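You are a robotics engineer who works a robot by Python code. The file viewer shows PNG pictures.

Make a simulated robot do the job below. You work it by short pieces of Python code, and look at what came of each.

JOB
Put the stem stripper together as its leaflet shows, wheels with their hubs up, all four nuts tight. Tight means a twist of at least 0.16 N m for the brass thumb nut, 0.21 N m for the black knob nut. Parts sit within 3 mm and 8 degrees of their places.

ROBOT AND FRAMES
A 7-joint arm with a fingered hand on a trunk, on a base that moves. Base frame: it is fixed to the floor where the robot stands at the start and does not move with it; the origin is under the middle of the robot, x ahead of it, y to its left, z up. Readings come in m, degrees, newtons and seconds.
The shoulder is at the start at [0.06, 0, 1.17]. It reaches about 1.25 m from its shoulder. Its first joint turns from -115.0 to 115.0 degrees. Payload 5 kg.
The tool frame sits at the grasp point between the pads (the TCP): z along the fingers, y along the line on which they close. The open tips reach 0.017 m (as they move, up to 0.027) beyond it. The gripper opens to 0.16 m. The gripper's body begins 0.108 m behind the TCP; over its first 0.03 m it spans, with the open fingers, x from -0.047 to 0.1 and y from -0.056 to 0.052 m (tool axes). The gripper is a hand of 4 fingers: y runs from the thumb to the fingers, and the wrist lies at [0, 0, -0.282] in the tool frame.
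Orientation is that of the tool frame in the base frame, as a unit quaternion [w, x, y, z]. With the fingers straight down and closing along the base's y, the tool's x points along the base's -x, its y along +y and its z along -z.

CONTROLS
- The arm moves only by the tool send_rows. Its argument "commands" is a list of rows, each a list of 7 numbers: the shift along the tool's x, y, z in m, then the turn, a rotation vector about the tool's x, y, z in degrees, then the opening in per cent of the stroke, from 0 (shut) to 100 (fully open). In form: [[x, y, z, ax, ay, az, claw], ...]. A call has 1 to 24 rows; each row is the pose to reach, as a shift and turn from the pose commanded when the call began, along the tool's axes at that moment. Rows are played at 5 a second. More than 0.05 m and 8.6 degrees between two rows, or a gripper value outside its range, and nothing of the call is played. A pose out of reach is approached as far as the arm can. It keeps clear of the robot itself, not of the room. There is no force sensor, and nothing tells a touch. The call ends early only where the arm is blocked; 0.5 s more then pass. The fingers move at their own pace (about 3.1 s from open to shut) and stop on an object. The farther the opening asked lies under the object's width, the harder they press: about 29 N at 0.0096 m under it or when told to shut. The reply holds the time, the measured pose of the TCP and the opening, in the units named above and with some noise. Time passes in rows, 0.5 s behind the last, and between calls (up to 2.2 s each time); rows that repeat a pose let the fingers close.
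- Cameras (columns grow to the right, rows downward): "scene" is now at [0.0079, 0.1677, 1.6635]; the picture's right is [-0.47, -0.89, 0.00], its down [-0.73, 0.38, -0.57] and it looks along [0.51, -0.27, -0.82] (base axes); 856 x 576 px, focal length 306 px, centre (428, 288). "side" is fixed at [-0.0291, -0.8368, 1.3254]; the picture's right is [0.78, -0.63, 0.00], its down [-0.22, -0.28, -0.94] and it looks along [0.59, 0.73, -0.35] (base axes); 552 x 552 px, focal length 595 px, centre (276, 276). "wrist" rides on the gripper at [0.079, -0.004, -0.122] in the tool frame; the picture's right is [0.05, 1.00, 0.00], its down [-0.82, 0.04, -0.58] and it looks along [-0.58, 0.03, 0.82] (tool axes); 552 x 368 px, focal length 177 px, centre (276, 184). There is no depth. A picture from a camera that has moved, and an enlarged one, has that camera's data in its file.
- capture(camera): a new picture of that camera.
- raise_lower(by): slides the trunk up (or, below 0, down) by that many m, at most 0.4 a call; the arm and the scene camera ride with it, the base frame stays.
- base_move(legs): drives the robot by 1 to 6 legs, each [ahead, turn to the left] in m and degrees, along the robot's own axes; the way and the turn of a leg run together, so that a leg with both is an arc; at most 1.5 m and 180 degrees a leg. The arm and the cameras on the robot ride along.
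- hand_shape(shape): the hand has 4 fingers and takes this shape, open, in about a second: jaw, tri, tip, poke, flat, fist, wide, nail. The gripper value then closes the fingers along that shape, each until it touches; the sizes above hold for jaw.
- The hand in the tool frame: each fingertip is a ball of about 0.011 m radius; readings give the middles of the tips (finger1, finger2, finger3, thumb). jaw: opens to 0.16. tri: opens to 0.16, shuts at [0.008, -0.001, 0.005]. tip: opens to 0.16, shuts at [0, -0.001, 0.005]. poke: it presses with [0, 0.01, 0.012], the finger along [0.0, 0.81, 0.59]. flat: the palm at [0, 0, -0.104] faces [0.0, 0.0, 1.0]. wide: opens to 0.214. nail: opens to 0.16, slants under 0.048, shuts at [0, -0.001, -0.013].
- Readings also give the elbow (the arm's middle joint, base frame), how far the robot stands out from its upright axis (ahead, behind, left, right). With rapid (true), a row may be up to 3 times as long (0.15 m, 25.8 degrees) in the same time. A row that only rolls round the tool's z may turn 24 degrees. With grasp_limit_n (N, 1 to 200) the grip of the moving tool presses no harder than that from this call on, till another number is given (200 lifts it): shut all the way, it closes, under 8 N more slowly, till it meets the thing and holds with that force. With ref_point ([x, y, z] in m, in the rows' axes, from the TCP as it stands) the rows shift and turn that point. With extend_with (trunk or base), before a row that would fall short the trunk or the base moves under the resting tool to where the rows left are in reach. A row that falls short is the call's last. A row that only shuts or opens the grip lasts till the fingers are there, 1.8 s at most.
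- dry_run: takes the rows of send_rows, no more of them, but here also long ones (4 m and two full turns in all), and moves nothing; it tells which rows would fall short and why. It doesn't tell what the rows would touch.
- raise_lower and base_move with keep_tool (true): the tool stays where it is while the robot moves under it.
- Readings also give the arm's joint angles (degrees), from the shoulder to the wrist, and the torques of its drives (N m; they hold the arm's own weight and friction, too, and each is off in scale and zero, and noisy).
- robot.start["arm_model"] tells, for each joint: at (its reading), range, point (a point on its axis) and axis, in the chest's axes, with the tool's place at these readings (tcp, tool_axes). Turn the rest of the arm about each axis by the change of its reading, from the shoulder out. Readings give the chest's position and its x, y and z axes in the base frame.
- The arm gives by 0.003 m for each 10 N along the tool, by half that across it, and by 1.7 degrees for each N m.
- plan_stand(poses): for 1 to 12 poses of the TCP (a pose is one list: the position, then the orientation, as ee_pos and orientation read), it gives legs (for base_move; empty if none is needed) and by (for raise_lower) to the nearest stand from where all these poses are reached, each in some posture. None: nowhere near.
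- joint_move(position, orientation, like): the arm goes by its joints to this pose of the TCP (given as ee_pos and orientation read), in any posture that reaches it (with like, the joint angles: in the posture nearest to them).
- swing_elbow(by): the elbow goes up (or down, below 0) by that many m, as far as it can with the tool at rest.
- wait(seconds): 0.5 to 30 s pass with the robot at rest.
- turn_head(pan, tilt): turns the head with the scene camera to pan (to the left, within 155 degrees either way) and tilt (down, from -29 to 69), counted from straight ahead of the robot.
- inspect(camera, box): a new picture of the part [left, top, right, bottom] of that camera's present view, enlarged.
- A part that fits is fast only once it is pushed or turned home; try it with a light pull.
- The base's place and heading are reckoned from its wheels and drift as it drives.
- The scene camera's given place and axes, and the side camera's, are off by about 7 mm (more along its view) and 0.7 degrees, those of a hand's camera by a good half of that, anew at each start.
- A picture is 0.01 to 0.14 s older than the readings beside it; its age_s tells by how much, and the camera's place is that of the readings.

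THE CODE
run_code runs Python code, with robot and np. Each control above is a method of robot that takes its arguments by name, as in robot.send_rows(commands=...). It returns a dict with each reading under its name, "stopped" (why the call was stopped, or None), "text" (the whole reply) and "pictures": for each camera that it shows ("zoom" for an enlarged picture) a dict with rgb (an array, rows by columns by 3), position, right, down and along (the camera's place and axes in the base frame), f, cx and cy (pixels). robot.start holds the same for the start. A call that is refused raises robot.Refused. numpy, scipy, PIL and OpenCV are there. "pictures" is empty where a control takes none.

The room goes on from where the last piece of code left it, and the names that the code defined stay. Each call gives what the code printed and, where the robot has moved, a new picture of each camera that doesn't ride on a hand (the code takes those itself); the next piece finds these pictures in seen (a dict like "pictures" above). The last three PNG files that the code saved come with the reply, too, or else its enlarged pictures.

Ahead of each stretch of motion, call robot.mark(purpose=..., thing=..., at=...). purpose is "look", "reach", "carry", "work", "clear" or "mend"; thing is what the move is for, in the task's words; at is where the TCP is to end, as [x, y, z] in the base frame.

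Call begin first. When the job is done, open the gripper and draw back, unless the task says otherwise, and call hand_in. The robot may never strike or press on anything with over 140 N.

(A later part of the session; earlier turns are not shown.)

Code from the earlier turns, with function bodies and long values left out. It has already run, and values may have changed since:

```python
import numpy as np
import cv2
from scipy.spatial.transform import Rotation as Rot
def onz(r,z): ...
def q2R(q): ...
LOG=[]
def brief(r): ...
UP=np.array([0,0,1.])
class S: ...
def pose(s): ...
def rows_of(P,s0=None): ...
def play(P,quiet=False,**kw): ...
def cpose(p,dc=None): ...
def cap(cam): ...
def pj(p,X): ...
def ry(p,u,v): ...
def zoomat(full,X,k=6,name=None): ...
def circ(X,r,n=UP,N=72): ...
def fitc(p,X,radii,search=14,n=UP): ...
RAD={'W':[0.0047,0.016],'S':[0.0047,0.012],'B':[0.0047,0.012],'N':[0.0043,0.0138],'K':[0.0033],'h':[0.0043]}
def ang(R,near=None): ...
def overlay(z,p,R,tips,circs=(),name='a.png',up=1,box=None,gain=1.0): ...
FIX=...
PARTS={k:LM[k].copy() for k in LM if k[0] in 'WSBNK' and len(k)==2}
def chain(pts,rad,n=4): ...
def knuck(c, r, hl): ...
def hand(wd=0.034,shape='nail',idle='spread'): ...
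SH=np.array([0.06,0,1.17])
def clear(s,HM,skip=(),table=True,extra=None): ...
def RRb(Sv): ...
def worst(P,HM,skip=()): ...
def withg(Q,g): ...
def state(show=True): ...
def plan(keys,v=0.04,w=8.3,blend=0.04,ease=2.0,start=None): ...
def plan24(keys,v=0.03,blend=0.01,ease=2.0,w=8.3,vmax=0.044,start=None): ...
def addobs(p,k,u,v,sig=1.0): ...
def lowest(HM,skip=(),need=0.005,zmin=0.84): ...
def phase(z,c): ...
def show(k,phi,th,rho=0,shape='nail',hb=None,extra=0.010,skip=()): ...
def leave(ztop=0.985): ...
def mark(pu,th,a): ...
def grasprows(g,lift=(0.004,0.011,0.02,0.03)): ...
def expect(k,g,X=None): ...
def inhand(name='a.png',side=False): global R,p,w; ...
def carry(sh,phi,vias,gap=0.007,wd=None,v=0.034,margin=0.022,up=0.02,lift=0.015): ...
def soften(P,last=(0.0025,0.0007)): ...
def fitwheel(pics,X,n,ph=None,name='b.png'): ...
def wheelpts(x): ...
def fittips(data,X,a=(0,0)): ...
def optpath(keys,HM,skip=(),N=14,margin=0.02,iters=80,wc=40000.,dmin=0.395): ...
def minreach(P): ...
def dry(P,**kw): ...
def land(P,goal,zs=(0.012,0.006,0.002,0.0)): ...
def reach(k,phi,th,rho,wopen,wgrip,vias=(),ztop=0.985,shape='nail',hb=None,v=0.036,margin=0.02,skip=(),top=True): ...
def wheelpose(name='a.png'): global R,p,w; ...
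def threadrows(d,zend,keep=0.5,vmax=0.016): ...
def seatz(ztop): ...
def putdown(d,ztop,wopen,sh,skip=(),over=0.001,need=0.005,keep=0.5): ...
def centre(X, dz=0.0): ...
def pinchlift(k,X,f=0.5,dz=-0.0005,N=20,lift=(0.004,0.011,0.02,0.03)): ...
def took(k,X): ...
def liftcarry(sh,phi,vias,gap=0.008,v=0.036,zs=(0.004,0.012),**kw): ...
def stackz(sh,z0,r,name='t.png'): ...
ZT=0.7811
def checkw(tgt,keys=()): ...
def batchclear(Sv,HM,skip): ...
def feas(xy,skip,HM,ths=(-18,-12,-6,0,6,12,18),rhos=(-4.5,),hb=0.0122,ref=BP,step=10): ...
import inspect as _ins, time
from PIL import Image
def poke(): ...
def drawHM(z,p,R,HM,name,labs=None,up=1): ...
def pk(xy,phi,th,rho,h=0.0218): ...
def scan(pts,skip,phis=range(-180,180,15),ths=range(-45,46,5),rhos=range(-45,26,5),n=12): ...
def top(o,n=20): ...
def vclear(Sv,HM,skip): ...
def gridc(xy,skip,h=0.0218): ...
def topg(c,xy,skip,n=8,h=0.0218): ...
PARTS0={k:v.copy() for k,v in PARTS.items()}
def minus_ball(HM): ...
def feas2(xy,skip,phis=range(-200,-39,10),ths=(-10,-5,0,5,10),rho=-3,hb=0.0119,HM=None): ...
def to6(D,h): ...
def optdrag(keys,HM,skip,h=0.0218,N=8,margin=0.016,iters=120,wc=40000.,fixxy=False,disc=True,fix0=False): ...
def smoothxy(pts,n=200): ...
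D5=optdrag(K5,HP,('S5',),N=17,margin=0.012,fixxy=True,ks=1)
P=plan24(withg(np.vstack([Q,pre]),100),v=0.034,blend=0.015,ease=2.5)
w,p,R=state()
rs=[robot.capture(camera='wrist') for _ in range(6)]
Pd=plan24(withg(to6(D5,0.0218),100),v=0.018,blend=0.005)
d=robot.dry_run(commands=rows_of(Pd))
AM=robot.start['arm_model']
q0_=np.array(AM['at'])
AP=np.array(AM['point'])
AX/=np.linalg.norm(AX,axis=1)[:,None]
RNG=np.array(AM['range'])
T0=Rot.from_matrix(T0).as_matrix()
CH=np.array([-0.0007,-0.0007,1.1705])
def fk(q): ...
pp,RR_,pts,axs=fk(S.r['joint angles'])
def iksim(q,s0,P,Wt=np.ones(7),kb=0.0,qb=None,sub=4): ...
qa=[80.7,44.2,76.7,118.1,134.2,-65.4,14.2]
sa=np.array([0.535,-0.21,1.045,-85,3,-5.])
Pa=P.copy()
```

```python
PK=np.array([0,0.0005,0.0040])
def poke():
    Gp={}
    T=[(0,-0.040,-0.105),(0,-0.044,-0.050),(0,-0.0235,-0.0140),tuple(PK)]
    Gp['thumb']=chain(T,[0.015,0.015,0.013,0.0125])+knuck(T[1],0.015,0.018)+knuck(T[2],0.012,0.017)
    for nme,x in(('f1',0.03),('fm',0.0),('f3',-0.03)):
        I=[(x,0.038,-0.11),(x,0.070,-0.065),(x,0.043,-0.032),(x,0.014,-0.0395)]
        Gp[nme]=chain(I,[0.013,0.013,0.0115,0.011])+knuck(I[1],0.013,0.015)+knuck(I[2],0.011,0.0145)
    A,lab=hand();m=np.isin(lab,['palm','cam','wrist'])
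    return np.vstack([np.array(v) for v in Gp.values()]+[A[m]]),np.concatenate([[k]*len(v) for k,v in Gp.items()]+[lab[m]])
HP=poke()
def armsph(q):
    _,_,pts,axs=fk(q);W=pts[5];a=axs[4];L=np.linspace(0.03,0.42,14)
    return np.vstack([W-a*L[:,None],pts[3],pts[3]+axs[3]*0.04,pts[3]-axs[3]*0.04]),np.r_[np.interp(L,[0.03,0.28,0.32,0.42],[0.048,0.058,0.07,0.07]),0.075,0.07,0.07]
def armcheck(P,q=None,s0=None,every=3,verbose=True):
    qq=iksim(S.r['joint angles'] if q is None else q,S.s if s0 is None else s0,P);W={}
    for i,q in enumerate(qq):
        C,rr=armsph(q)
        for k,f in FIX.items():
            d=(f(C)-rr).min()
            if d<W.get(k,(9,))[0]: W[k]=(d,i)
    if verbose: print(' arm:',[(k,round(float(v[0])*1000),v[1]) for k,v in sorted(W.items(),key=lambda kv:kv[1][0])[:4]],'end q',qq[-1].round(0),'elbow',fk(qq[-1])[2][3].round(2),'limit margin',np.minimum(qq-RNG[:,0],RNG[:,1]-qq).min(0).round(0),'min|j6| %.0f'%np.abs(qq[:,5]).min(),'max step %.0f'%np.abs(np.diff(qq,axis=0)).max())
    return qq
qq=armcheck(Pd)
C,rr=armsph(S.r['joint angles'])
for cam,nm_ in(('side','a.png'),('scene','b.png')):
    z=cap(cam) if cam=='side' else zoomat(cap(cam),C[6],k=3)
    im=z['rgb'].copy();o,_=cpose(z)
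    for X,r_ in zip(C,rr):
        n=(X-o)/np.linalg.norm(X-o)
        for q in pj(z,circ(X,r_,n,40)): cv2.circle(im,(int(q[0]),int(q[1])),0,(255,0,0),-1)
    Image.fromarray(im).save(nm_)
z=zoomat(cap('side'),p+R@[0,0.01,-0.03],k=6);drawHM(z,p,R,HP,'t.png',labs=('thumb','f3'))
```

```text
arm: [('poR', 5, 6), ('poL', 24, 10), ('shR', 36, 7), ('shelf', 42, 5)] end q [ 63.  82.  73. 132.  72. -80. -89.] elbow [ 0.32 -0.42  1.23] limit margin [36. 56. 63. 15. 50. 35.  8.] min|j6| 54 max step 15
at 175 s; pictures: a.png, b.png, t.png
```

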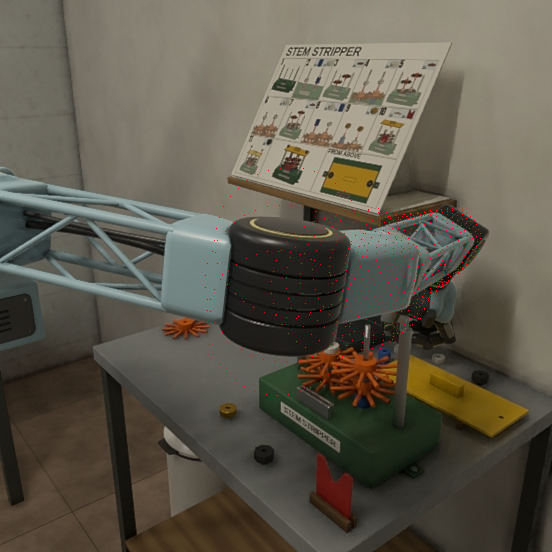

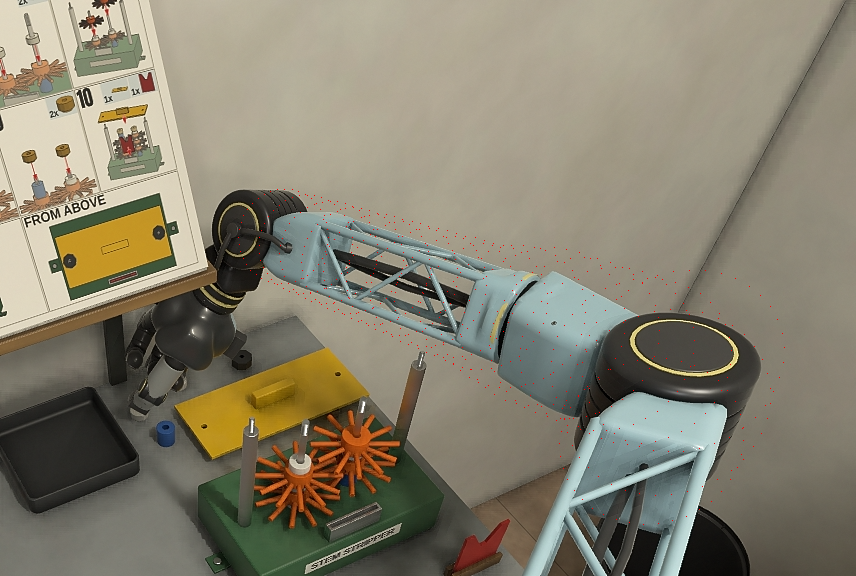

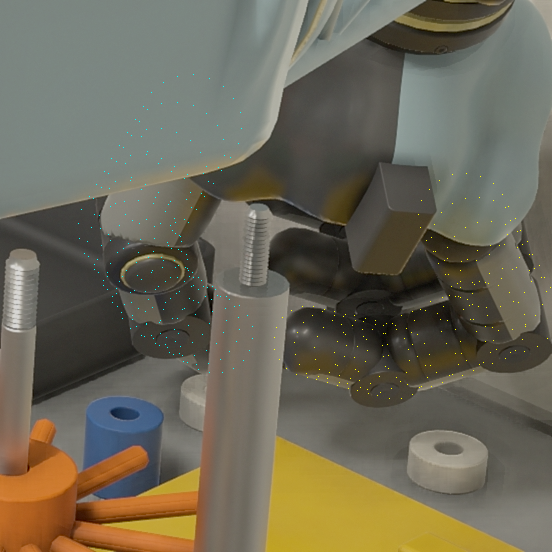

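```python
SWING=[55.]
def elbow(W):
    d=W-SH;L=np.linalg.norm(d);u=d/L;a=(0.501**2-0.462**2+L*L)/(2*L);v=UP-u*u[2];v/=np.linalg.norm(v);c=np.radians(SWING[0]);v=v*np.cos(c)+np.cross(u,v)*np.sin(c)
    return SH+u*a+v*np.sqrt(max(0.501**2-a*a,0))
def swingsim(q,by):
    q=np.array(q,float);z0=fk(q)[2][3][2];p0,R0,_,_=fk(q)
    for it in range(400):
        pp,Rr,pts,axs=fk(q);J=np.vstack([np.cross(axs,pp-pts).T,axs.T]);n=np.linalg.svd(J)[2][-1];dz=(np.cross(axs[:3],pts[3]-pts[:3])[:,2]@n[:3]);rem=z0+by-pts[3][2]
        if abs(rem)<0.001: break
        q+=np.degrees(n*np.clip(rem/dz,-0.02,0.02)+np.linalg.pinv(J)@np.r_[p0-pp,Rot.from_matrix(R0@Rr.T).as_rotvec()])
    return q
def swingof(q):
    pts=fk(q)[2];d=pts[5]-SH;u=d/np.linalg.norm(d);v=UP-u*u[2];v/=np.linalg.norm(v);e=pts[3]-SH;return np.degrees(np.arctan2(e@np.cross(u,v),e@v))
print('swing now',swingof(S.r['joint angles']))
K5=smoothxy([[0.8153,-0.1835,51,-30,8],[0.80,-0.1675,58,-30,8],[0.78,-0.1608,72,-29,4],[0.757,-0.1600,88,-28,-10],[0.725,-0.1603,90,-20,-18],[0.69,-0.146,80,-6,-17],[0.63,-0.112,72,4,-14],[0.565,-0.088,70,6,-12]])
K5[0,2:]=S.s[3:]
D5=optdrag(K5,HP,('S5',),N=17,margin=0.012,fixxy=True,ks=1.5,fix0=True)
for d in D5[:36:3]: print(d.round(3),[(round(float(o[0])*1000,1),o[1],str(o[2])) for o in clear(to6(d[None],0.0218)[0],HP,skip=('S5',))[:4]])
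Pd=plan24(withg(to6(D5,0.0218),100),v=0.018,blend=0.005)
for by in(0,0.08,0.14,0.2):
    q=swingsim(S.r['joint angles'],by);print(by,'swing',round(swingof(q)),q.round(0));qq=armcheck(Pd,q)
```

```text
swing now 87.12905099902198
[  0.815  -0.184  51.074 -30.331   7.887] [(7.2, 'spR', 'f1'), (8.8, 'S6', 'f3'), (11.2, 'B2', 'thumb'), (13.7, 'plate', 'f3')]
[  0.807  -0.173  52.76  -31.115   6.12 ] [(10.8, 'plate', 'f3'), (10.8, 'B2', 'thumb'), (12.1, 'spR', 'f1'), (13.2, 'tray', 'thumb')]
[  0.797  -0.166  58.178 -30.475   5.727] [(7.0, 'spR', 'f1'), (8.5, 'tray', 'thumb'), (9.9, 'plate', 'f3'), (10.0, 'B2', 'thumb')]
[  0.785  -0.162  66.496 -28.931   6.152] [(6.5, 'B2', 'thumb'), (7.2, 'tray', 'thumb'), (8.1, 'plate', 'f3'), (11.1, 'spR', 'f1')]
[  0.772  -0.16   75.27  -28.091   5.351] [(5.2, 'B2', 'thumb'), (5.9, 'tray', 'thumb'), (7.7, 'plate', 'f3'), (15.1, 'shelf', 'wrist')]
[  0.759  -0.16   83.574 -28.704   1.596] [(5.5, 'tray', 'thumb'), (7.3, 'B2', 'thumb'), (9.7, 'plate', 'f3'), (15.8, 'shelf', 'wrist')]
[  0.746  -0.16   88.668 -29.174  -3.943] [(5.5, 'tray', 'thumb'), (8.6, 'B2', 'f3'), (12.4, 'plate', 'f3'), (17.4, 'shelf', 'wrist')]
[  0.733  -0.16   87.979 -29.078  -9.154] [(5.9, 'tray', 'thumb'), (8.7, 'B2', 'f3'), (13.2, 'plate', 'f3'), (15.4, 'shelf', 'wrist')]
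[  0.72   -0.16   81.786 -27.665 -12.379] [(5.5, 'tray', 'thumb'), (12.1, 'B2', 'f3'), (14.4, 'plate', 'f3'), (16.0, 'shelf', 'wrist')]
[  0.708  -0.156  74.162 -23.164 -13.338] [(6.8, 'tray', 'thumb'), (8.2, 'base', 'thumb'), (18.0, 'W3', 'palm'), (19.4, 'shelf', 'wrist')]
[  0.697  -0.15   69.169 -18.506 -13.494] [(12.2, 'base', 'thumb'), (13.8, 'tray', 'thumb'), (21.8, 'poL', 'wrist'), (25.3, 'W3', 'palm')]
[  0.686  -0.144  67.026 -14.716 -13.507] [(15.7, 'poL', 'palm'), (19.0, 'base', 'thumb'), (24.0, 'tray', 'thumb'), (30.7, 'W3', 'palm')]
0 swing 87 [  65.   95.   82.   84.  111.  -62. -131.]
 arm: [('poR', 14, 6), ('poL', 28, 10), ('shelf', 30, 4), ('shR', 41, 7)] end q [ 66.  80.  72. 134.  70. -71. -87.] elbow [ 0.29 -0.44  1.24] limit margin [36. 58. 64. 13. 51. 43. 12.] min|j6| 53 max step 15
0.08 swing 71 [  62.   84.   70.   84.  126.  -52. -138.]
 arm: [('shelf', 29, 4), ('poL', 38, 10), ('leaf', 45, 5), ('poR', 45, 7)] end q [ 55.  59.  55. 134.  74. -47. -78.] elbow [ 0.34 -0.34  1.41] limit margin [40. 68. 74. 13. 38. 52.  7.] min|j6| 33 max step 18
0.14 swing 57 [  59.   77.   59.   84.  142.  -45. -146.]
 arm: [('shelf', 28, 4), ('leaf', 43, 6), ('poL', 46, 10), ('poR', 67, 7)] end q [ -11.   41.  -20.  134.  126.    9. -107.] elbow [0.41 0.05 1.52] limit margin [45. 58. 84. 13. 22. 59. -0.] min|j6| 1 max step 15
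0.2 swing 42 [  52.   69.   45.   84.  164.  -40. -161.]
 arm: [('shelf', 24, 4), ('leaf', 39, 6), ('poL', 47, 10), ('shL', 71, 8)] end q [  -2.   39.  -10.  134.  163.    6. -147.] elbow [0.41 0.   1.53] limit margin [ 52.  57.  97.  13.   0.  65. -13.] min|j6| 1 max step 12
at 175 s; pictures: none, as the robot has not moved
```

```python
SWING[0]=75.
t=time.time()
def seg(D,lim=82):
    D=D.copy();D[:,2]=lim-np.log1p(np.exp((lim-D[:,2])/2.))*2;return D
D5b=seg(D5,84);worst(to6(D5b,0.0218),HP,('S5',))
Pd=plan24(withg(to6(D5b,0.0218),100),v=0.018,blend=0.005)
q=swingsim(S.r['joint angles'],0.05);qq=armcheck(Pd,q)
PARTS['S5']=np.r_[D5[-1,:2],0.7911]
i0=7;K6=np.vstack([[0.8411,-0.255,30,-20,6],[0.826,-0.218,38,-24,7],[0.812,-0.183,49,-29,7],D5b[6:28:3],[0.665,-0.115,55,-10,-10],[0.642,-0.06,30,-8,-6],[0.633,-0.008,8,-8,-3]])
D6=optdrag(smoothxy(K6),HP,('S6',),N=23,margin=0.012,fixxy=True,ks=1.5);D6=seg(D6,84)
for d in D6[::3]: print(d.round(3),[(round(float(o[0])*1000,1),o[1],str(o[2])) for o in clear(to6(d[None],0.0218)[0],HP,skip=('S6',))[:4]])
g6=to6(D6[:1],0.0218)[0];e5=Pd[-1,:6]
vi=to6(D5b[[30,24,18]],0.06)
Qr=optpath([e5+[0,0,0.02,0,0,0]]+list(vi)+[g6+[-0.01,0,0.045,0,0,0],g6+[0,0,0.025,0,0,0]],HP,margin=0.022,N=14,iters=150)
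Pr=plan24(withg(np.vstack([Qr,g6+[0,0,0.008,0,0,0]]),100),v=0.034,blend=0.015,ease=2.,start=np.r_[e5,100]);worst(Pr[2:-2],HP);print(Pr[::2].round(3))
q2=armcheck(Pr,qq[-1],e5)
Pd6=plan24(withg(to6(D6,0.0218),100),v=0.02,blend=0.005,start=np.r_[g6,100]);q3=armcheck(Pd6,q2[-1],Pr[-1]);print(len(Pd6),time.time()-t)
PARTS['S5']=PARTS0['S5'].copy()
```

```text
rows 65 worst [('B2', 5, 'thumb', 11.3), ('tray', 5, 'thumb', 24.7), ('base', 7, 'thumb', 27.7), ('spR', 7, 'f1', 6.0), ('plate', 8, 'f3', 11.3)]
 arm: [('shelf', 30, 4), ('poL', 34, 10), ('poR', 37, 6), ('leaf', 44, 6)] end q [ 61.  67.  63. 134.  73. -57. -82.] elbow [ 0.32 -0.39  1.34] limit margin [39. 65. 71. 13. 44. 49. 13.] min|j6| 41 max step 17
[  0.841  -0.255  28.93  -27.778   5.667] [(11.0, 'wall', 'f1'), (11.9, 'K2', 'f3'), (16.9, 'plate', 'thumb'), (23.7, 'table', 'f3')]
[  0.836  -0.244  30.556 -27.944   5.706] [(12.5, 'plate', 'thumb'), (14.0, 'wall', 'f1'), (21.2, 'K2', 'f3'), (23.6, 'table', 'f3')]
[  0.832  -0.232  32.441 -28.188   5.712] [(10.1, 'plate', 'thumb'), (16.8, 'wall', 'f1'), (23.4, 'table', 'f3'), (28.0, 'K2', 'f3')]
[  0.827  -0.221  34.825 -28.555   5.677] [(10.9, 'plate', 'thumb'), (19.3, 'wall', 'f1'), (23.1, 'table', 'f3'), (23.8, 'B2', 'thumb')]
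[  0.823  -0.209  37.791 -29.029   5.609] [(13.4, 'plate', 'f3'), (16.6, 'B2', 'thumb'), (21.1, 'wall', 'f1'), (22.8, 'table', 'f3')]
[  0.819  -0.197  41.279 -29.516   5.529] [(12.3, 'B2', 'thumb'), (12.6, 'plate', 'f3'), (18.9, 'spR', 'f1'), (22.3, 'wall', 'f1')]
[  0.814  -0.186  45.524 -29.88    5.489] [(10.4, 'B2', 'thumb'), (11.9, 'plate', 'f3'), (13.5, 'spR', 'f1'), (20.7, 'tray', 'thumb')]
[  0.807  -0.175  50.634 -30.244   5.381] [(10.6, 'B2', 'thumb'), (11.0, 'plate', 'f3'), (13.6, 'tray', 'thumb'), (16.1, 'spR', 'f1')]
[  0.798  -0.167  57.09  -30.219   5.377] [(7.5, 'spR', 'f1'), (8.6, 'tray', 'thumb'), (10.1, 'plate', 'f3'), (10.5, 'B2', 'thumb')]
[  0.787  -0.162  65.468 -29.038   5.729] [(6.9, 'B2', 'thumb'), (7.3, 'tray', 'thumb'), (8.7, 'plate', 'f3'), (10.1, 'spR', 'f1')]
[  0.775  -0.161  73.804 -28.401   4.749] [(5.0, 'B2', 'thumb'), (6.0, 'tray', 'thumb'), (7.6, 'plate', 'f3'), (15.7, 'shelf', 'wrist')]
[  0.762  -0.16   80.815 -28.652   1.912] [(5.6, 'tray', 'thumb'), (6.8, 'B2', 'thumb'), (8.5, 'plate', 'f3'), (15.3, 'shelf', 'wrist')]
[  0.75   -0.16   83.481 -29.095  -2.211] [(5.5, 'tray', 'thumb'), (8.6, 'B2', 'f3'), (9.7, 'plate', 'f3'), (15.5, 'shelf', 'wrist')]
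[  0.737  -0.16   83.458 -29.4    -6.716] [(5.8, 'tray', 'thumb'), (7.9, 'B2', 'f3'), (10.7, 'plate', 'f3'), (14.3, 'shelf', 'wrist')]
[  0.725  -0.16   81.316 -29.055  -9.635] [(5.8, 'tray', 'thumb'), (9.2, 'B2', 'f3'), (11.6, 'plate', 'f3'), (14.9, 'shelf', 'wrist')]
[  0.713  -0.158  75.432 -27.158 -10.47 ] [(5.9, 'tray', 'thumb'), (13.5, 'base', 'thumb'), (13.7, 'plate', 'f3'), (15.5, 'B2', 'f3')]
[  0.702  -0.152  69.481 -24.048 -10.075] [(6.9, 'base', 'thumb'), (10.0, 'tray', 'thumb'), (18.0, 'plate', 'f3'), (18.7, 'W3', 'palm')]
[  0.692  -0.145  65.926 -21.702  -9.415] [(15.0, 'base', 'thumb'), (17.8, 'tray', 'thumb'), (21.6, 'poL', 'palm'), (23.4, 'plate', 'f3')]
[  0.683  -0.137  63.87  -19.812  -8.573] [(15.0, 'poL', 'palm'), (22.2, 'base', 'thumb'), (25.3, 'W3', 'palm'), (26.9, 'tray', 'thumb')]
[  0.674  -0.127  62.532 -18.246  -7.752] [(15.0, 'poL', 'palm'), (25.3, 'base', 'f3'), (28.4, 'tray', 'fm'), (29.4, 'W3', 'palm')]
[  0.667  -0.118  61.674 -17.2    -7.208] [(17.5, 'poL', 'wrist'), (20.1, 'base', 'f3'), (31.2, 'tray', 'fm'), (34.8, 'W3', 'palm')]
[  0.66   -0.107  61.076 -16.557  -6.907] [(20.2, 'poL', 'wrist'), (20.8, 'base', 'f3'), (33.8, 'tray', 'f1'), (41.4, 'W3', 'palm')]
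[  0.655  -0.096  60.661 -16.15   -6.739] [(25.3, 'poL', 'wrist'), (26.9, 'base', 'f3'), (36.3, 'tray', 'f1'), (41.8, 'S5', 'thumb')]
[  0.65   -0.085  60.373 -15.888  -6.65 ] [(30.5, 'poL', 'palm'), (33.2, 'base', 'f3'), (37.8, 'S5', 'thumb'), (38.8, 'tray', 'f1')]
[  0.646  -0.073  60.162 -15.725  -6.62 ] [(35.3, 'poL', 'fore'), (37.0, 'S5', 'thumb'), (39.2, 'base', 'f3'), (41.3, 'tray', 'f1')]
[  0.642  -0.061  60.005 -15.617  -6.62 ] [(39.6, 'S5', 'thumb'), (40.4, 'poL', 'fore'), (42.4, 'table', 'f3'), (43.4, 'tray', 'f1')]
[  0.639  -0.049  59.885 -15.543  -6.636] [(42.4, 'table', 'f3'), (44.9, 'S5', 'thumb'), (45.1, 'tray', 'f1'), (46.6, 'poL', 'fore')]
[  0.637  -0.037  59.796 -15.49   -6.658] [(42.5, 'table', 'f3'), (46.7, 'tray', 'f1'), (51.5, 'poL', 'fore'), (52.4, 'S5', 'thumb')]
[  0.635  -0.024  59.73  -15.45   -6.679] [(42.5, 'table', 'f3'), (48.0, 'tray', 'f1'), (55.4, 'poL', 'fore'), (57.1, 'S5', 'f3')]
[  0.633  -0.012  59.679 -15.418  -6.698] [(42.6, 'table', 'f3'), (49.0, 'tray', 'f1'), (60.1, 'poL', 'fore'), (60.5, 'S5', 'f3')]
rows 9 worst [('poL', 20, 'palm', 1.7), ('B2', 21, 'thumb', 5.3), ('base', 21, 'f3', 0.3), ('plate', 22, 'f3', 6.3), ('tray', 26, 'thumb', 3.0)]
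[[  0.564  -0.087   0.815  68.158   0.939 -13.478 100.   ]
 [  0.61   -0.102   0.835  60.733  -3.967 -12.241 100.   ]
 [  0.669  -0.132   0.837  50.262 -12.938 -10.171 100.   ]
 [  0.71   -0.184   0.837  41.153 -25.648  -7.185 100.   ]
 [  0.759  -0.228   0.84   35.494 -30.877  -1.543 100.   ]
 [  0.822  -0.25    0.834  30.314 -28.657   4.108 100.   ]
 [  0.839  -0.256   0.814  28.93  -27.778   5.667 100.   ]]
 arm: [('poR', 49, 12), ('poL', 61, 5), ('shelf', 62, 9), ('leaf', 71, 5)] end q [  66.   88.   75.   85.  107.  -50. -109.] elbow [ 0.3  -0.44  1.18] limit margin [36. 67. 71. 13. 56. 58. 63.] min|j6| 39 max step 8
 arm: [('poR', 23, 9), ('shelf', 30, 8), ('poL', 31, 14), ('leaf', 45, 8)] end q [ 62.  82.  73. 126.  78. -57. -82.] elbow [ 0.33 -0.42  1.23] limit margin [37. 61. 66. 21. 49. 46. 16.] min|j6| 50 max step 15
22 43.09555196762085
at 175 s; pictures: none, as the robot has not moved
```

```python
g5=to6(D5b[:1],0.0210)[0];g5[3:]=S.s[3:];g5=pk(PARTS['S5'],*S.s[3:],h=0.0210)
mark('reach','white spacer under the shelf',g5)
r=robot.swing_elbow(by=0.06);LOG.append(r);S.r=r;brief(r)
w,p,R=state()
r=play(withg(np.array([g5+[0,0,0.004,0,0,0],g5+[0,0,0.001,0,0,0],g5]),100))
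w,p,R=state();Xb=p+R@PK;print('ball',Xb,'h',Xb[2]-ZT)
z=zoomat(cap('side'),Xb,k=8);overlay(z,p,R,[[9,9,9]]*3+[PK],circs=[(PARTS['S5'],0.012),(PARTS['B2'],0.012)],name='b.png',gain=1.5)
z=zoomat(cap('scene'),Xb,k=12);overlay(z,p,R,[[9,9,9]]*3+[PK],circs=[(PARTS['S5'],0.012),(PARTS['B2'],0.012)],name='a.png',gain=1.3)
```

```text
t 176.4 stopped None pos [0.8116, -0.1828, 0.8152] q [-0.171, 0.862, 0.431, 0.205] w 0.0
 tips [[0.0306, 0.0146, -0.0391], [0.0001, 0.0136, -0.0391], [-0.0305, 0.0138, -0.0404], [-0.0006, 0.0006, 0.0036]]
 j [63.7, 88.7, 75.3, 84.3, 119.5, -56.0, -134.5] tq [-1.92, -50.05, 22.74, -3.34, 0.8, 0.36, -0.47] chest 1.17 elbow [0.3208, -0.4295, 1.1694]
cmd [  0.8113  -0.1837   0.8154  51.074  -30.3313   7.887 ] read-cmd mm [ 0.3  0.3 -0.3] deg [-0.27  0.09 -0.03]
t 177.4 stopped None pos [0.814, -0.1856, 0.8074] q [-0.171, 0.861, 0.431, 0.206] w 0.0
 tips [[0.0306, 0.0146, -0.0391], [0.0001, 0.0136, -0.0391], [-0.0305, 0.0138, -0.0404], [0.0002, 0.0004, 0.0037]]
 j [63.4, 89.4, 75.1, 83.4, 119.3, -55.9, -135.1] tq [-1.21, -47.63, 19.61, -3.51, 0.24, 0.03, -0.5] chest 1.1701 elbow [0.3223, -0.4301, 1.1638]
 err mm [-0.1267 -0.6475  1.821 ] deg [-0.173   0.0223 -0.0452]
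cmd [  0.8141  -0.185    0.8056  51.074  -30.3313   7.887 ] read-cmd mm [-0.7 -1.5  2.8] deg [-0.27  0.01 -0.11]
ball [ 0.815  -0.1841  0.8035] h 0.022415930236511117
at 178 s; pictures: scene, side, b.png, a.png
```

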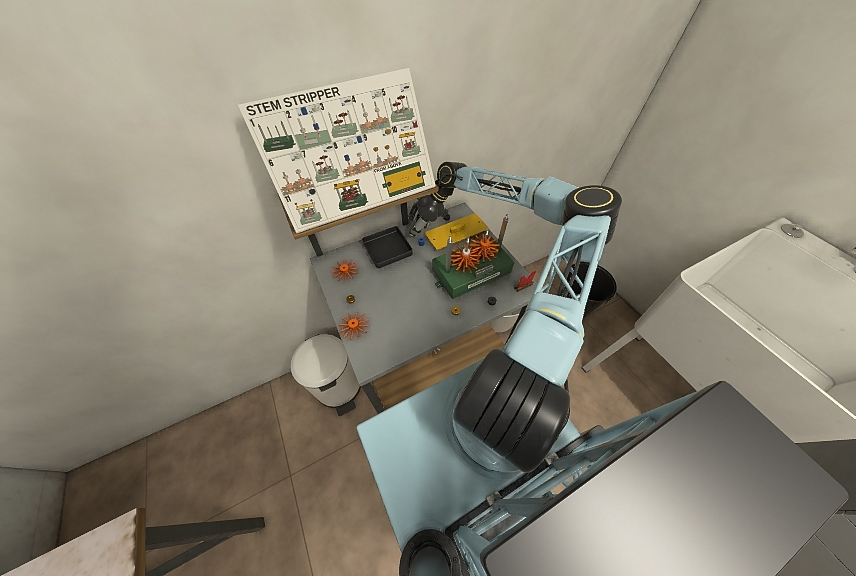

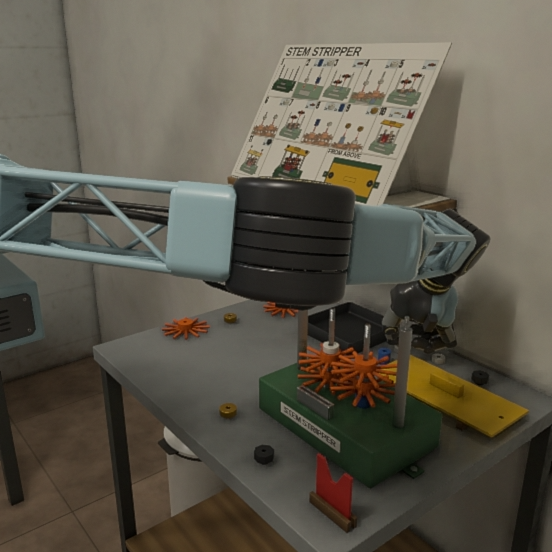

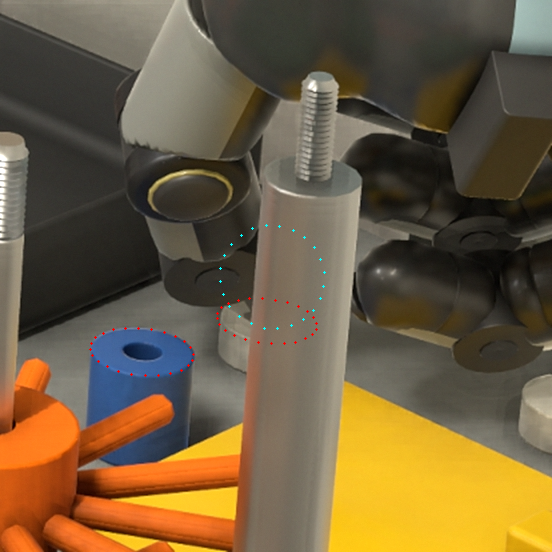

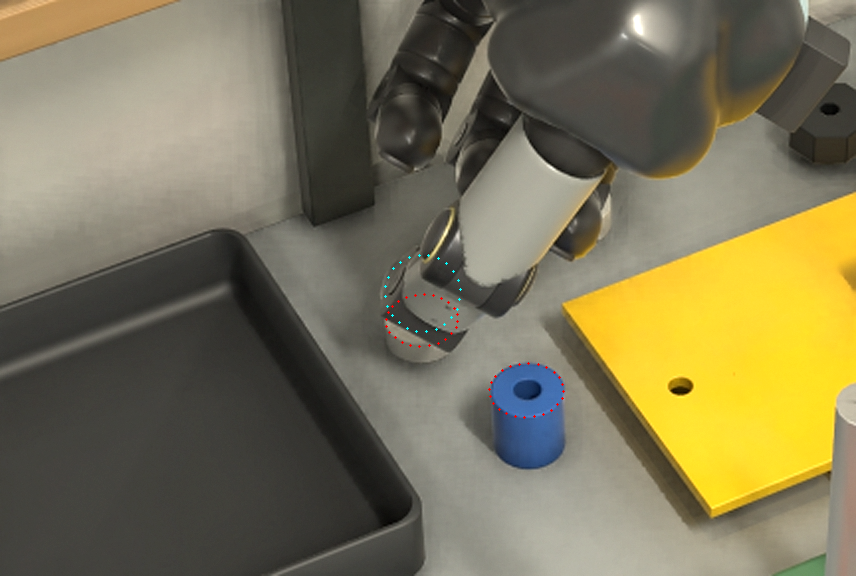

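```python
mark('carry','white spacer, slid out from under the shelf',to6(D5b[-1:],0.0218)[0])
i1=7
P=plan(withg(to6(D5b[1:i1],0.0215),100),v=0.010,blend=0.004,ease=1.5);print(len(P),P[-1])
r=play(P)
def dragview(k):
    global w,p,R
    w,p,R=state();Xb=p+R@PK;print('ball',Xb,'h',Xb[2]-ZT);c=np.r_[Xb[:2],ZT+0.01];cs=[(c,0.012),(c-[0,0,0.01],0.012),(PARTS['B2'],0.012)]
    z=zoomat(cap('side'),Xb,k=8);overlay(z,p,R,[],circs=cs,name='b.png',gain=1.5)
    z=zoomat(cap('scene'),Xb,k=12);overlay(z,p,R,[],circs=cs,name='a.png',gain=1.3)
dragview('S5')
```

```text
5 [  0.7959  -0.1674   0.8061  58.1779 -30.4751   5.7269 100.    ]
t 179.2 stopped None pos [0.7957, -0.1685, 0.8083] q [-0.168, 0.835, 0.48, 0.208] w 0.0
 tips [[0.0306, 0.0146, -0.0391], [0.0001, 0.0136, -0.0391], [-0.0305, 0.0138, -0.0404], [0.0, -0.0003, 0.004]]
 j [64.3, 89.6, 75.5, 86.7, 118.1, -56.2, -138.9] tq [-1.52, -46.96, 19.09, -2.56, 0.36, -0.09, -0.2] chest 1.17 elbow [0.3168, -0.4323, 1.162]
 err mm [-0.2383 -1.0746  2.2268] deg [-0.0407 -0.3093 -0.0383]
cmd [  0.7959  -0.1674   0.8061  58.1779 -30.4751   5.7269] read-cmd mm [-0.9 -1.9  1.5] deg [-0.03 -0.25 -0.05]
ball [ 0.7967 -0.1667  0.8034] h 0.02227854702885157
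at 180 s; pictures: scene, side, b.png, a.png
```

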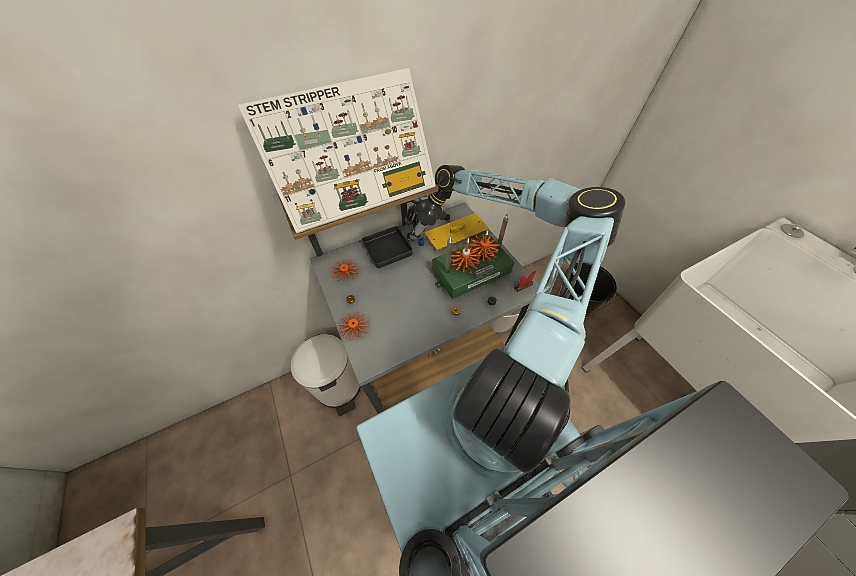

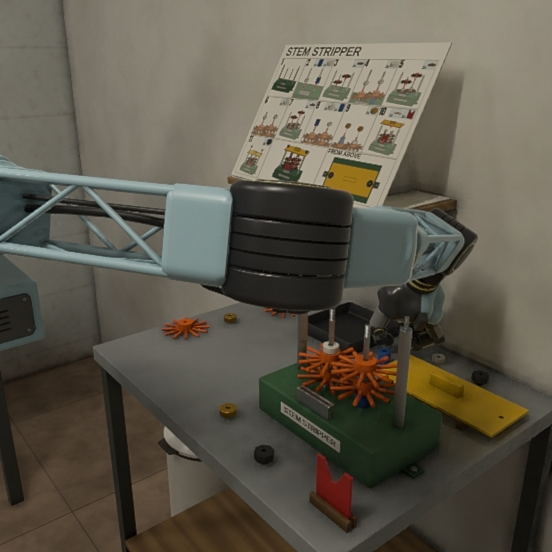

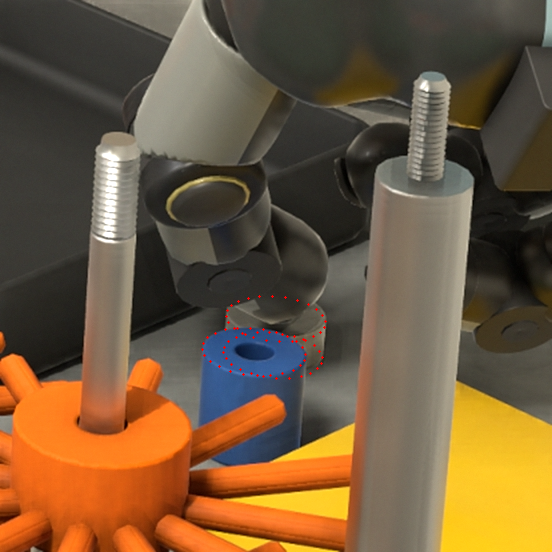

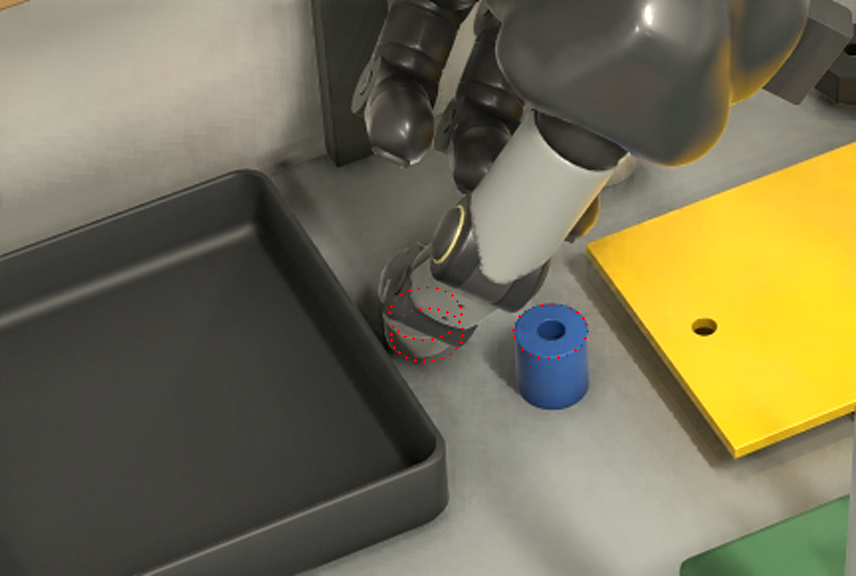

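```python
Dx=D5b[i1:].copy();u=np.clip((Dx[:,0]-0.69)/0.03,0,1);Dx[:,1]+=0.0008*u
K=to6(Dx,0.0212);K[:,2]-=0.0005*(1-u)
# slower in the corridor, quicker in the open
Pa_=plan(withg(K,100),v=0.016,blend=0.004,ease=2.0,w=7.5);print(len(Pa_));worst(Pa_,HP,('S5',));qq=armcheck(Pa_)
r=play(Pa_)
dragview('S5')
```

```text
19
rows 19 worst [('tray', 4, 'thumb', 5.7), ('B2', 5, 'thumb', 2.3), ('spR', 7, 'f1', 0.0), ('base', 7, 'thumb', 7.3), ('plate', 7, 'f3', 1.7)]
 arm: [('shelf', 31, 3), ('poR', 33, 5), ('poL', 33, 9), ('leaf', 45, 4)] end q [ 62.  69.  64. 134.  72. -59. -82.] elbow [ 0.32 -0.4   1.33] limit margin [38. 65. 70. 13. 45. 49. 14.] min|j6| 42 max step 16
t 183.8 stopped None pos [0.5641, -0.0888, 0.8074] q [0.102, 0.82, 0.559, 0.061] w 0.0
 tips [[0.0306, 0.0146, -0.0391], [0.0001, 0.0136, -0.0391], [-0.0305, 0.0138, -0.0404], [0.0002, -0.0006, 0.0042]]
 j [61.4, 67.5, 62.8, 133.9, 72.5, -56.9, -81.9] tq [-2.08, -35.79, 14.05, -2.48, 0.33, -0.18, -0.45] chest 1.1702 elbow [0.3177, -0.3942, 1.3411]
 err mm [ 0.3937 -1.3851  1.8272] deg [ 0.0684 -0.1959  0.313 ]
cmd [  0.5637  -0.0874   0.8056  68.1584   0.9387 -13.4782] read-cmd mm [0.5 0.2 2.5] deg [ 0.07 -0.29  0.13]
ball [ 0.5653 -0.0879  0.8031] h 0.021965098990790355
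at 184 s; pictures: scene, side, b.png, a.png
```

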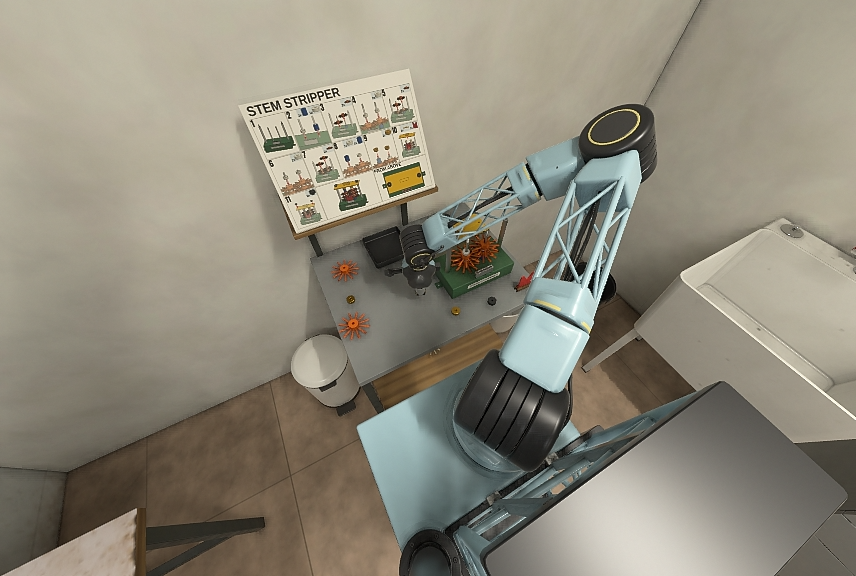

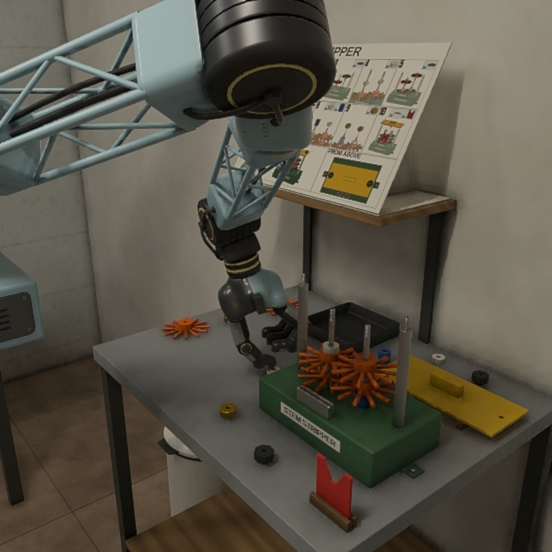

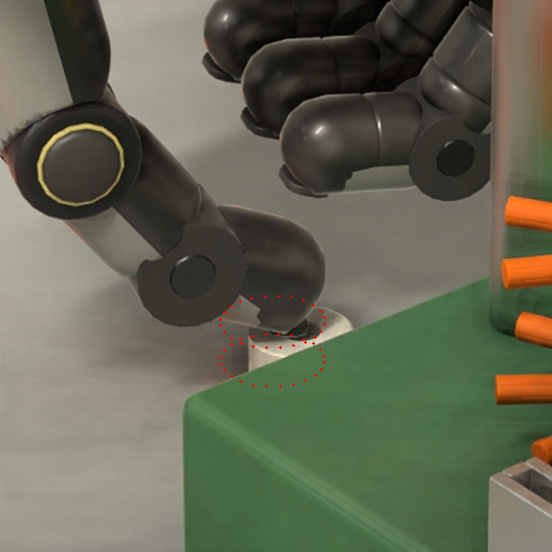

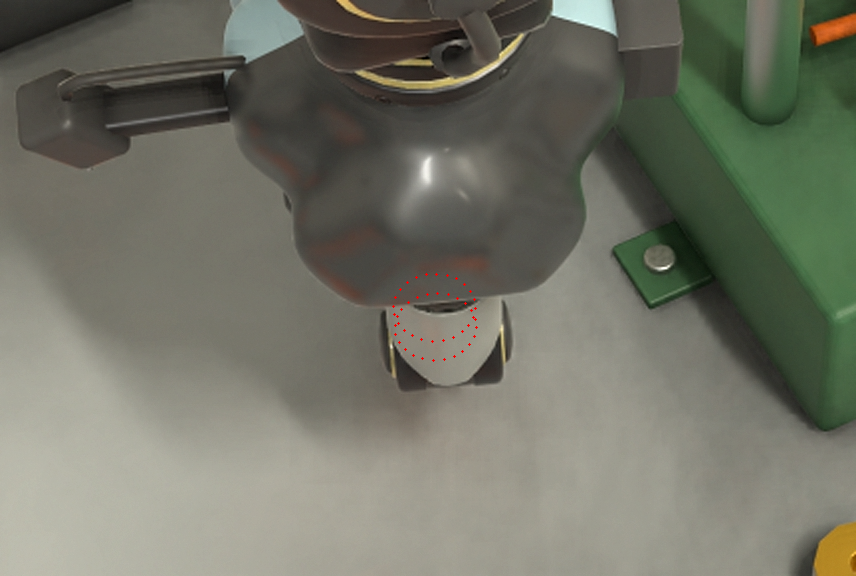

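```python
PARTS['S5']=np.array([0.571,-0.090,0.7911])
g6=pk((0.8411,-0.2549),*D6[0,2:],h=0.0212);e5=S.s.copy()
vi=to6(D5b[[30,24,18]],0.06)
Qr=optpath([e5+[0,0,0.022,0,0,0]]+list(vi)+[g6+[-0.01,0,0.045,0,0,0],g6+[0,0,0.028,0,0,0]],HP,margin=0.024,N=14,iters=150)
Pr=plan24(withg(np.vstack([Qr,g6+[0,0,0.013,0,0,0]]),100),v=0.034,blend=0.012,ease=2.,start=np.r_[e5+[0,0,0.007,0,0,0],100])
Pr=np.vstack([np.r_[e5+[0,0,0.007,0,0,0],100],land(Pr,g6,zs=(0.006,0.002,0))]);worst(Pr[2:-4],HP);q2=armcheck(Pr)
Pd6=plan24(withg(to6(D6,0.0218),100),v=0.02,blend=0.005,start=np.r_[g6,100]);q3=armcheck(Pd6,q2[-1],Pr[-1]);print(len(Pr))
if dry(Pr):
    S.ep=np.zeros(3);S.eR=np.eye(3);mark('reach','white spacer behind the plate',g6);r=play(Pr);dragview('S6')
```

```text
rows 11 worst [('wall', 11, 'f1', 10.0), ('S6', 20, 'thumb', 10.0), ('poL', 22, 'palm', 2.7), ('B2', 23, 'thumb', 6.3), ('plate', 24, 'f3', 7.3)]
 arm: [('poR', 40, 16), ('poL', 65, 7), ('shelf', 67, 10), ('leaf', 78, 6)] end q [  66.   89.   75.   84.  107.  -49. -110.] elbow [ 0.3  -0.44  1.17] limit margin [35. 66. 71. 13. 56. 58. 62.] min|j6| 38 max step 8
 arm: [('poR', 21, 9), ('poL', 30, 14), ('shelf', 34, 8), ('shR', 45, 10)] end q [ 63.  82.  73. 126.  78. -56. -83.] elbow [ 0.32 -0.42  1.23] limit margin [37. 61. 66. 21. 49. 46. 16.] min|j6| 49 max step 15
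17
17 rows; min reach 0.454 ; every row is in reach
t 187.5 stopped None pos [0.8388, -0.2557, 0.8075] q [-0.108, 0.935, 0.254, 0.222] w 0.0
 tips [[0.0306, 0.0146, -0.0391], [0.0001, 0.0136, -0.0391], [-0.0305, 0.0138, -0.0404], [-0.0011, -0.0002, 0.004]]
 j [66.1, 88.5, 74.7, 84.4, 107.5, -49.3, -109.5] tq [-1.31, -48.25, 18.92, -3.39, -0.02, 0.18, -0.4] chest 1.1701 elbow [0.3029, -0.4348, 1.1721]
 err mm [-0.6067  0.0187  1.6346] deg [ 0.2324 -0.1754  0.0792]
cmd [  0.8394  -0.2557   0.8059  28.9297 -27.7781   5.6672] read-cmd mm [-1.3  0.2  2.3] deg [ 0.19 -0.05 -0.18]
ball [ 0.8404 -0.2548  0.8034] h 0.022345372316058154
at 188 s; pictures: scene, side, b.png, a.png
```

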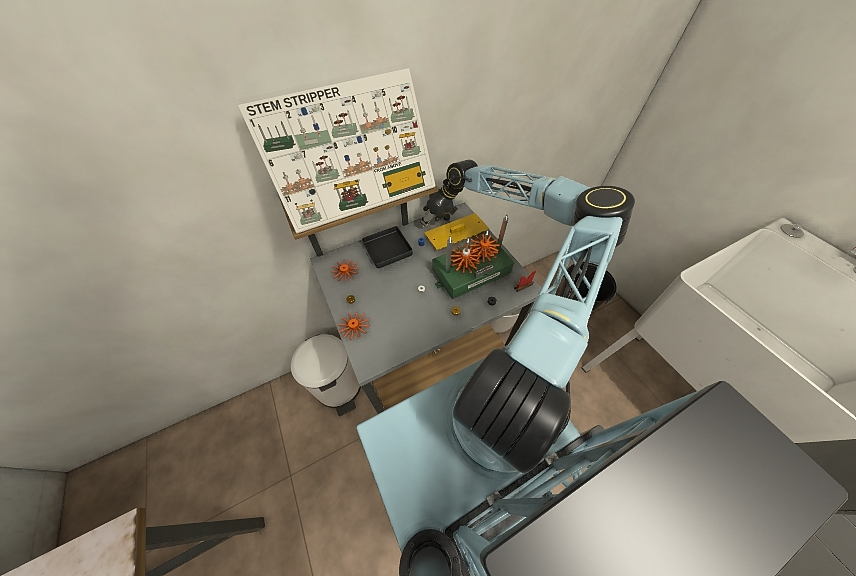

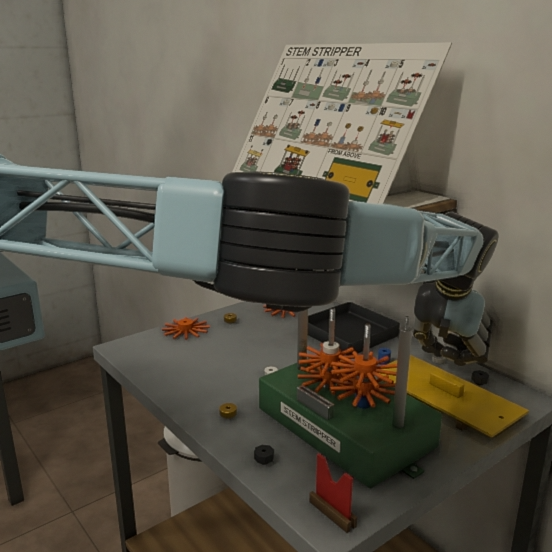

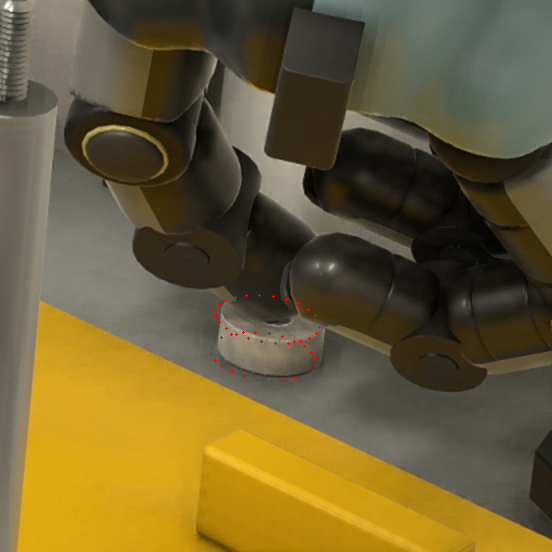

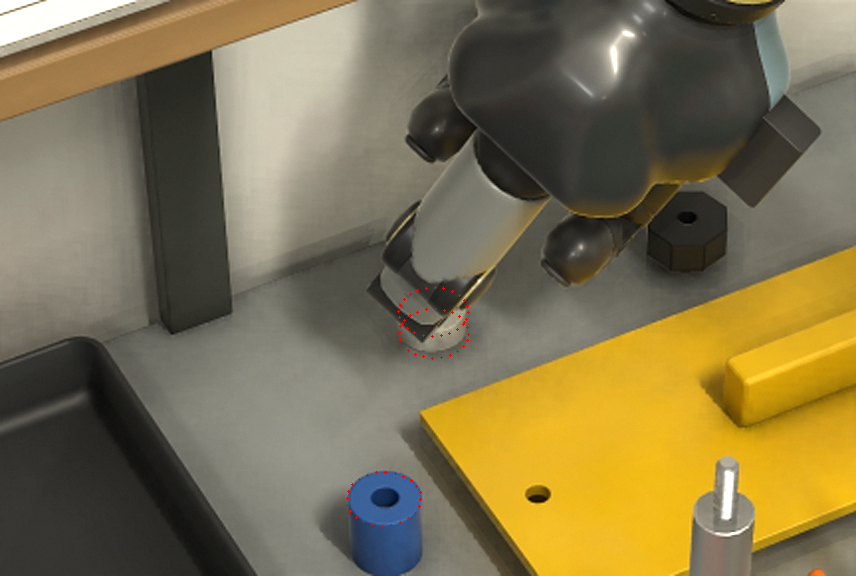

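```python
def rolloff(D):
    Rm=RRb(np.c_[D[:,2:],D[:,2:]]);o=[np.zeros(3)]
    for a,b in zip(Rm[:-1],Rm[1:]): o.append(o[-1]+np.cross(Rot.from_matrix(b@a.T).as_rotvec(),[0,0,-0.0125]))
    return np.array(o)[:,:2]
z=zoomat(cap('scene'),PARTS['S5'],k=12);f=fitc(z,PARTS['S5'],RAD['S'],30);X5=onz(ry(z,*f['uv']),0.7911);print('S5',X5,f['q'],'offset',X5[:2]-[0.5653,-0.0879],'rolling',rolloff(D5b)[-1]);PARTS['S5']=X5
D6c=D6.copy();n=len(D6c);u=np.clip((np.arange(n)-54)/(n-1-54),0,1);u=u*u*(3-2*u);D6c[:,2]+=u*(22-D6c[-1,2])
print(np.c_[D6c[::6],rolloff(D6c)[::6]*1000].round(3))
```

```text
S5 [ 0.563  -0.0942  0.7911] 1.0 offset [-0.0023 -0.0063] rolling [ 0.0016 -0.0071]
[[  0.841  -0.255  28.93  -27.778   5.667   0.      0.   ]
 [  0.832  -0.232  32.441 -28.188   5.712   0.072   0.053]
 [  0.823  -0.209  37.791 -29.029   5.609   0.234   0.143]
 [  0.814  -0.186  45.524 -29.88    5.489   0.389   0.247]
 [  0.798  -0.167  57.09  -30.219   5.377   0.455   0.287]
 [  0.775  -0.161  73.804 -28.401   4.749   0.401  -0.097]
 [  0.75   -0.16   83.481 -29.095  -2.211   1.737  -0.165]
 [  0.725  -0.16   81.316 -29.055  -9.635   3.137  -0.34 ]
 [  0.702  -0.152  69.481 -24.048 -10.075   2.929  -1.395]
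 [  0.683  -0.137  63.87  -19.812  -8.573   2.281  -2.118]
 [  0.667  -0.118  58.569 -17.2    -7.208   1.763  -2.487]
 [  0.655  -0.096  49.897 -16.15   -6.739   1.552  -2.619]
 [  0.646  -0.073  39.671 -15.725  -6.62    1.469  -2.668]
 [  0.639  -0.049  30.079 -15.543  -6.636   1.438  -2.694]
 [  0.635  -0.024  23.507 -15.45   -6.679   1.424  -2.711]]
at 188 s; pictures: 792_zoom.png
```

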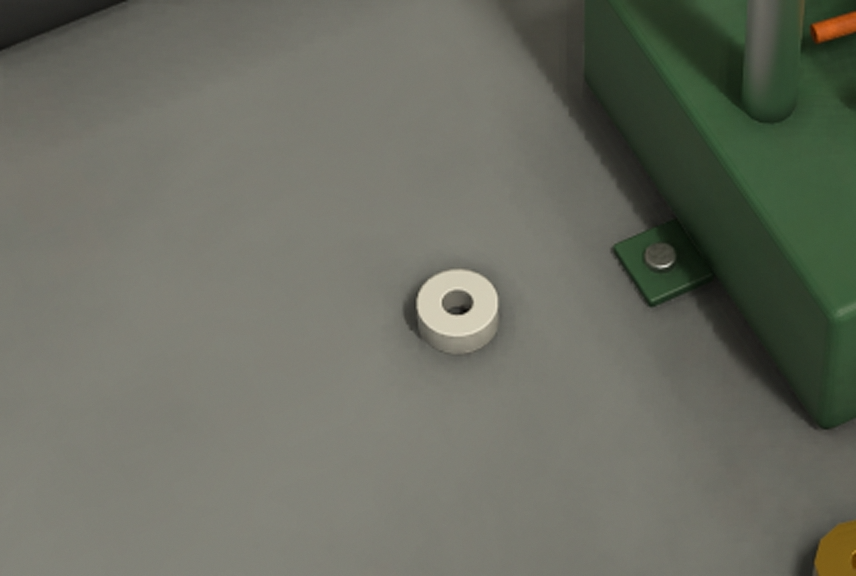

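```python
Dx=D6c[1:].copy();u=np.clip((Dx[:,0]-0.69)/0.03,0,1)*np.clip((0.81-Dx[:,0])/0.02,0,1);Dx[:,1]+=0.0008*u;Dx[-12:,1]+=np.linspace(0,0.004,12)
Pb=plan24(withg(to6(Dx,0.0211),100),v=0.017,blend=0.004,ease=2.0,w=7.5);print(len(Pb));worst(Pb,HP,('S6',));qq=armcheck(Pb)
mark('carry','white spacer, slid out from behind the plate',Pb[-1])
r=play(Pb);dragview('S6')
```

```text
24
rows 24 worst [('tray', 4, 'thumb', 11.3), ('B2', 5, 'thumb', 7.7), ('base', 7, 'thumb', 12.3), ('spR', 7, 'f1', 6.0), ('plate', 7, 'f3', 7.7)]
 arm: [('poR', 21, 10), ('poL', 30, 15), ('shelf', 34, 8), ('shR', 45, 11)] end q [ 58.  84.  74. 128.  68. -68. -36.] elbow [ 0.36 -0.4   1.21] limit margin [37. 61. 66. 19. 49. 47. 15.] min|j6| 49 max step 14
t 192.7 stopped None pos [0.6315, -0.0054, 0.808] q [0.035, 0.972, 0.181, 0.144] w 0.0
 tips [[0.0306, 0.0146, -0.0391], [0.0001, 0.0136, -0.0391], [-0.0305, 0.0138, -0.0404], [-0.0011, -0.0002, 0.004]]
 j [57.7, 83.2, 73.0, 128.1, 67.3, -68.3, -34.9] tq [-2.6, -37.0, 16.54, -0.78, 0.27, 0.0, -0.4] chest 1.1744 elbow [0.359, -0.3984, 1.2187]
 err mm [-0.1748 -1.9038  2.0264] deg [-0.3755 -0.2619 -0.0492]
cmd [  0.6317  -0.0035   0.806   22.     -15.4076  -6.7045] read-cmd mm [-1.7 -0.5  1.8] deg [-0.28 -0.19 -0.18]
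ball [ 0.6322 -0.0043  0.8031] h 0.022021756072164944
at 193 s; pictures: scene, side, b.png, a.png
```

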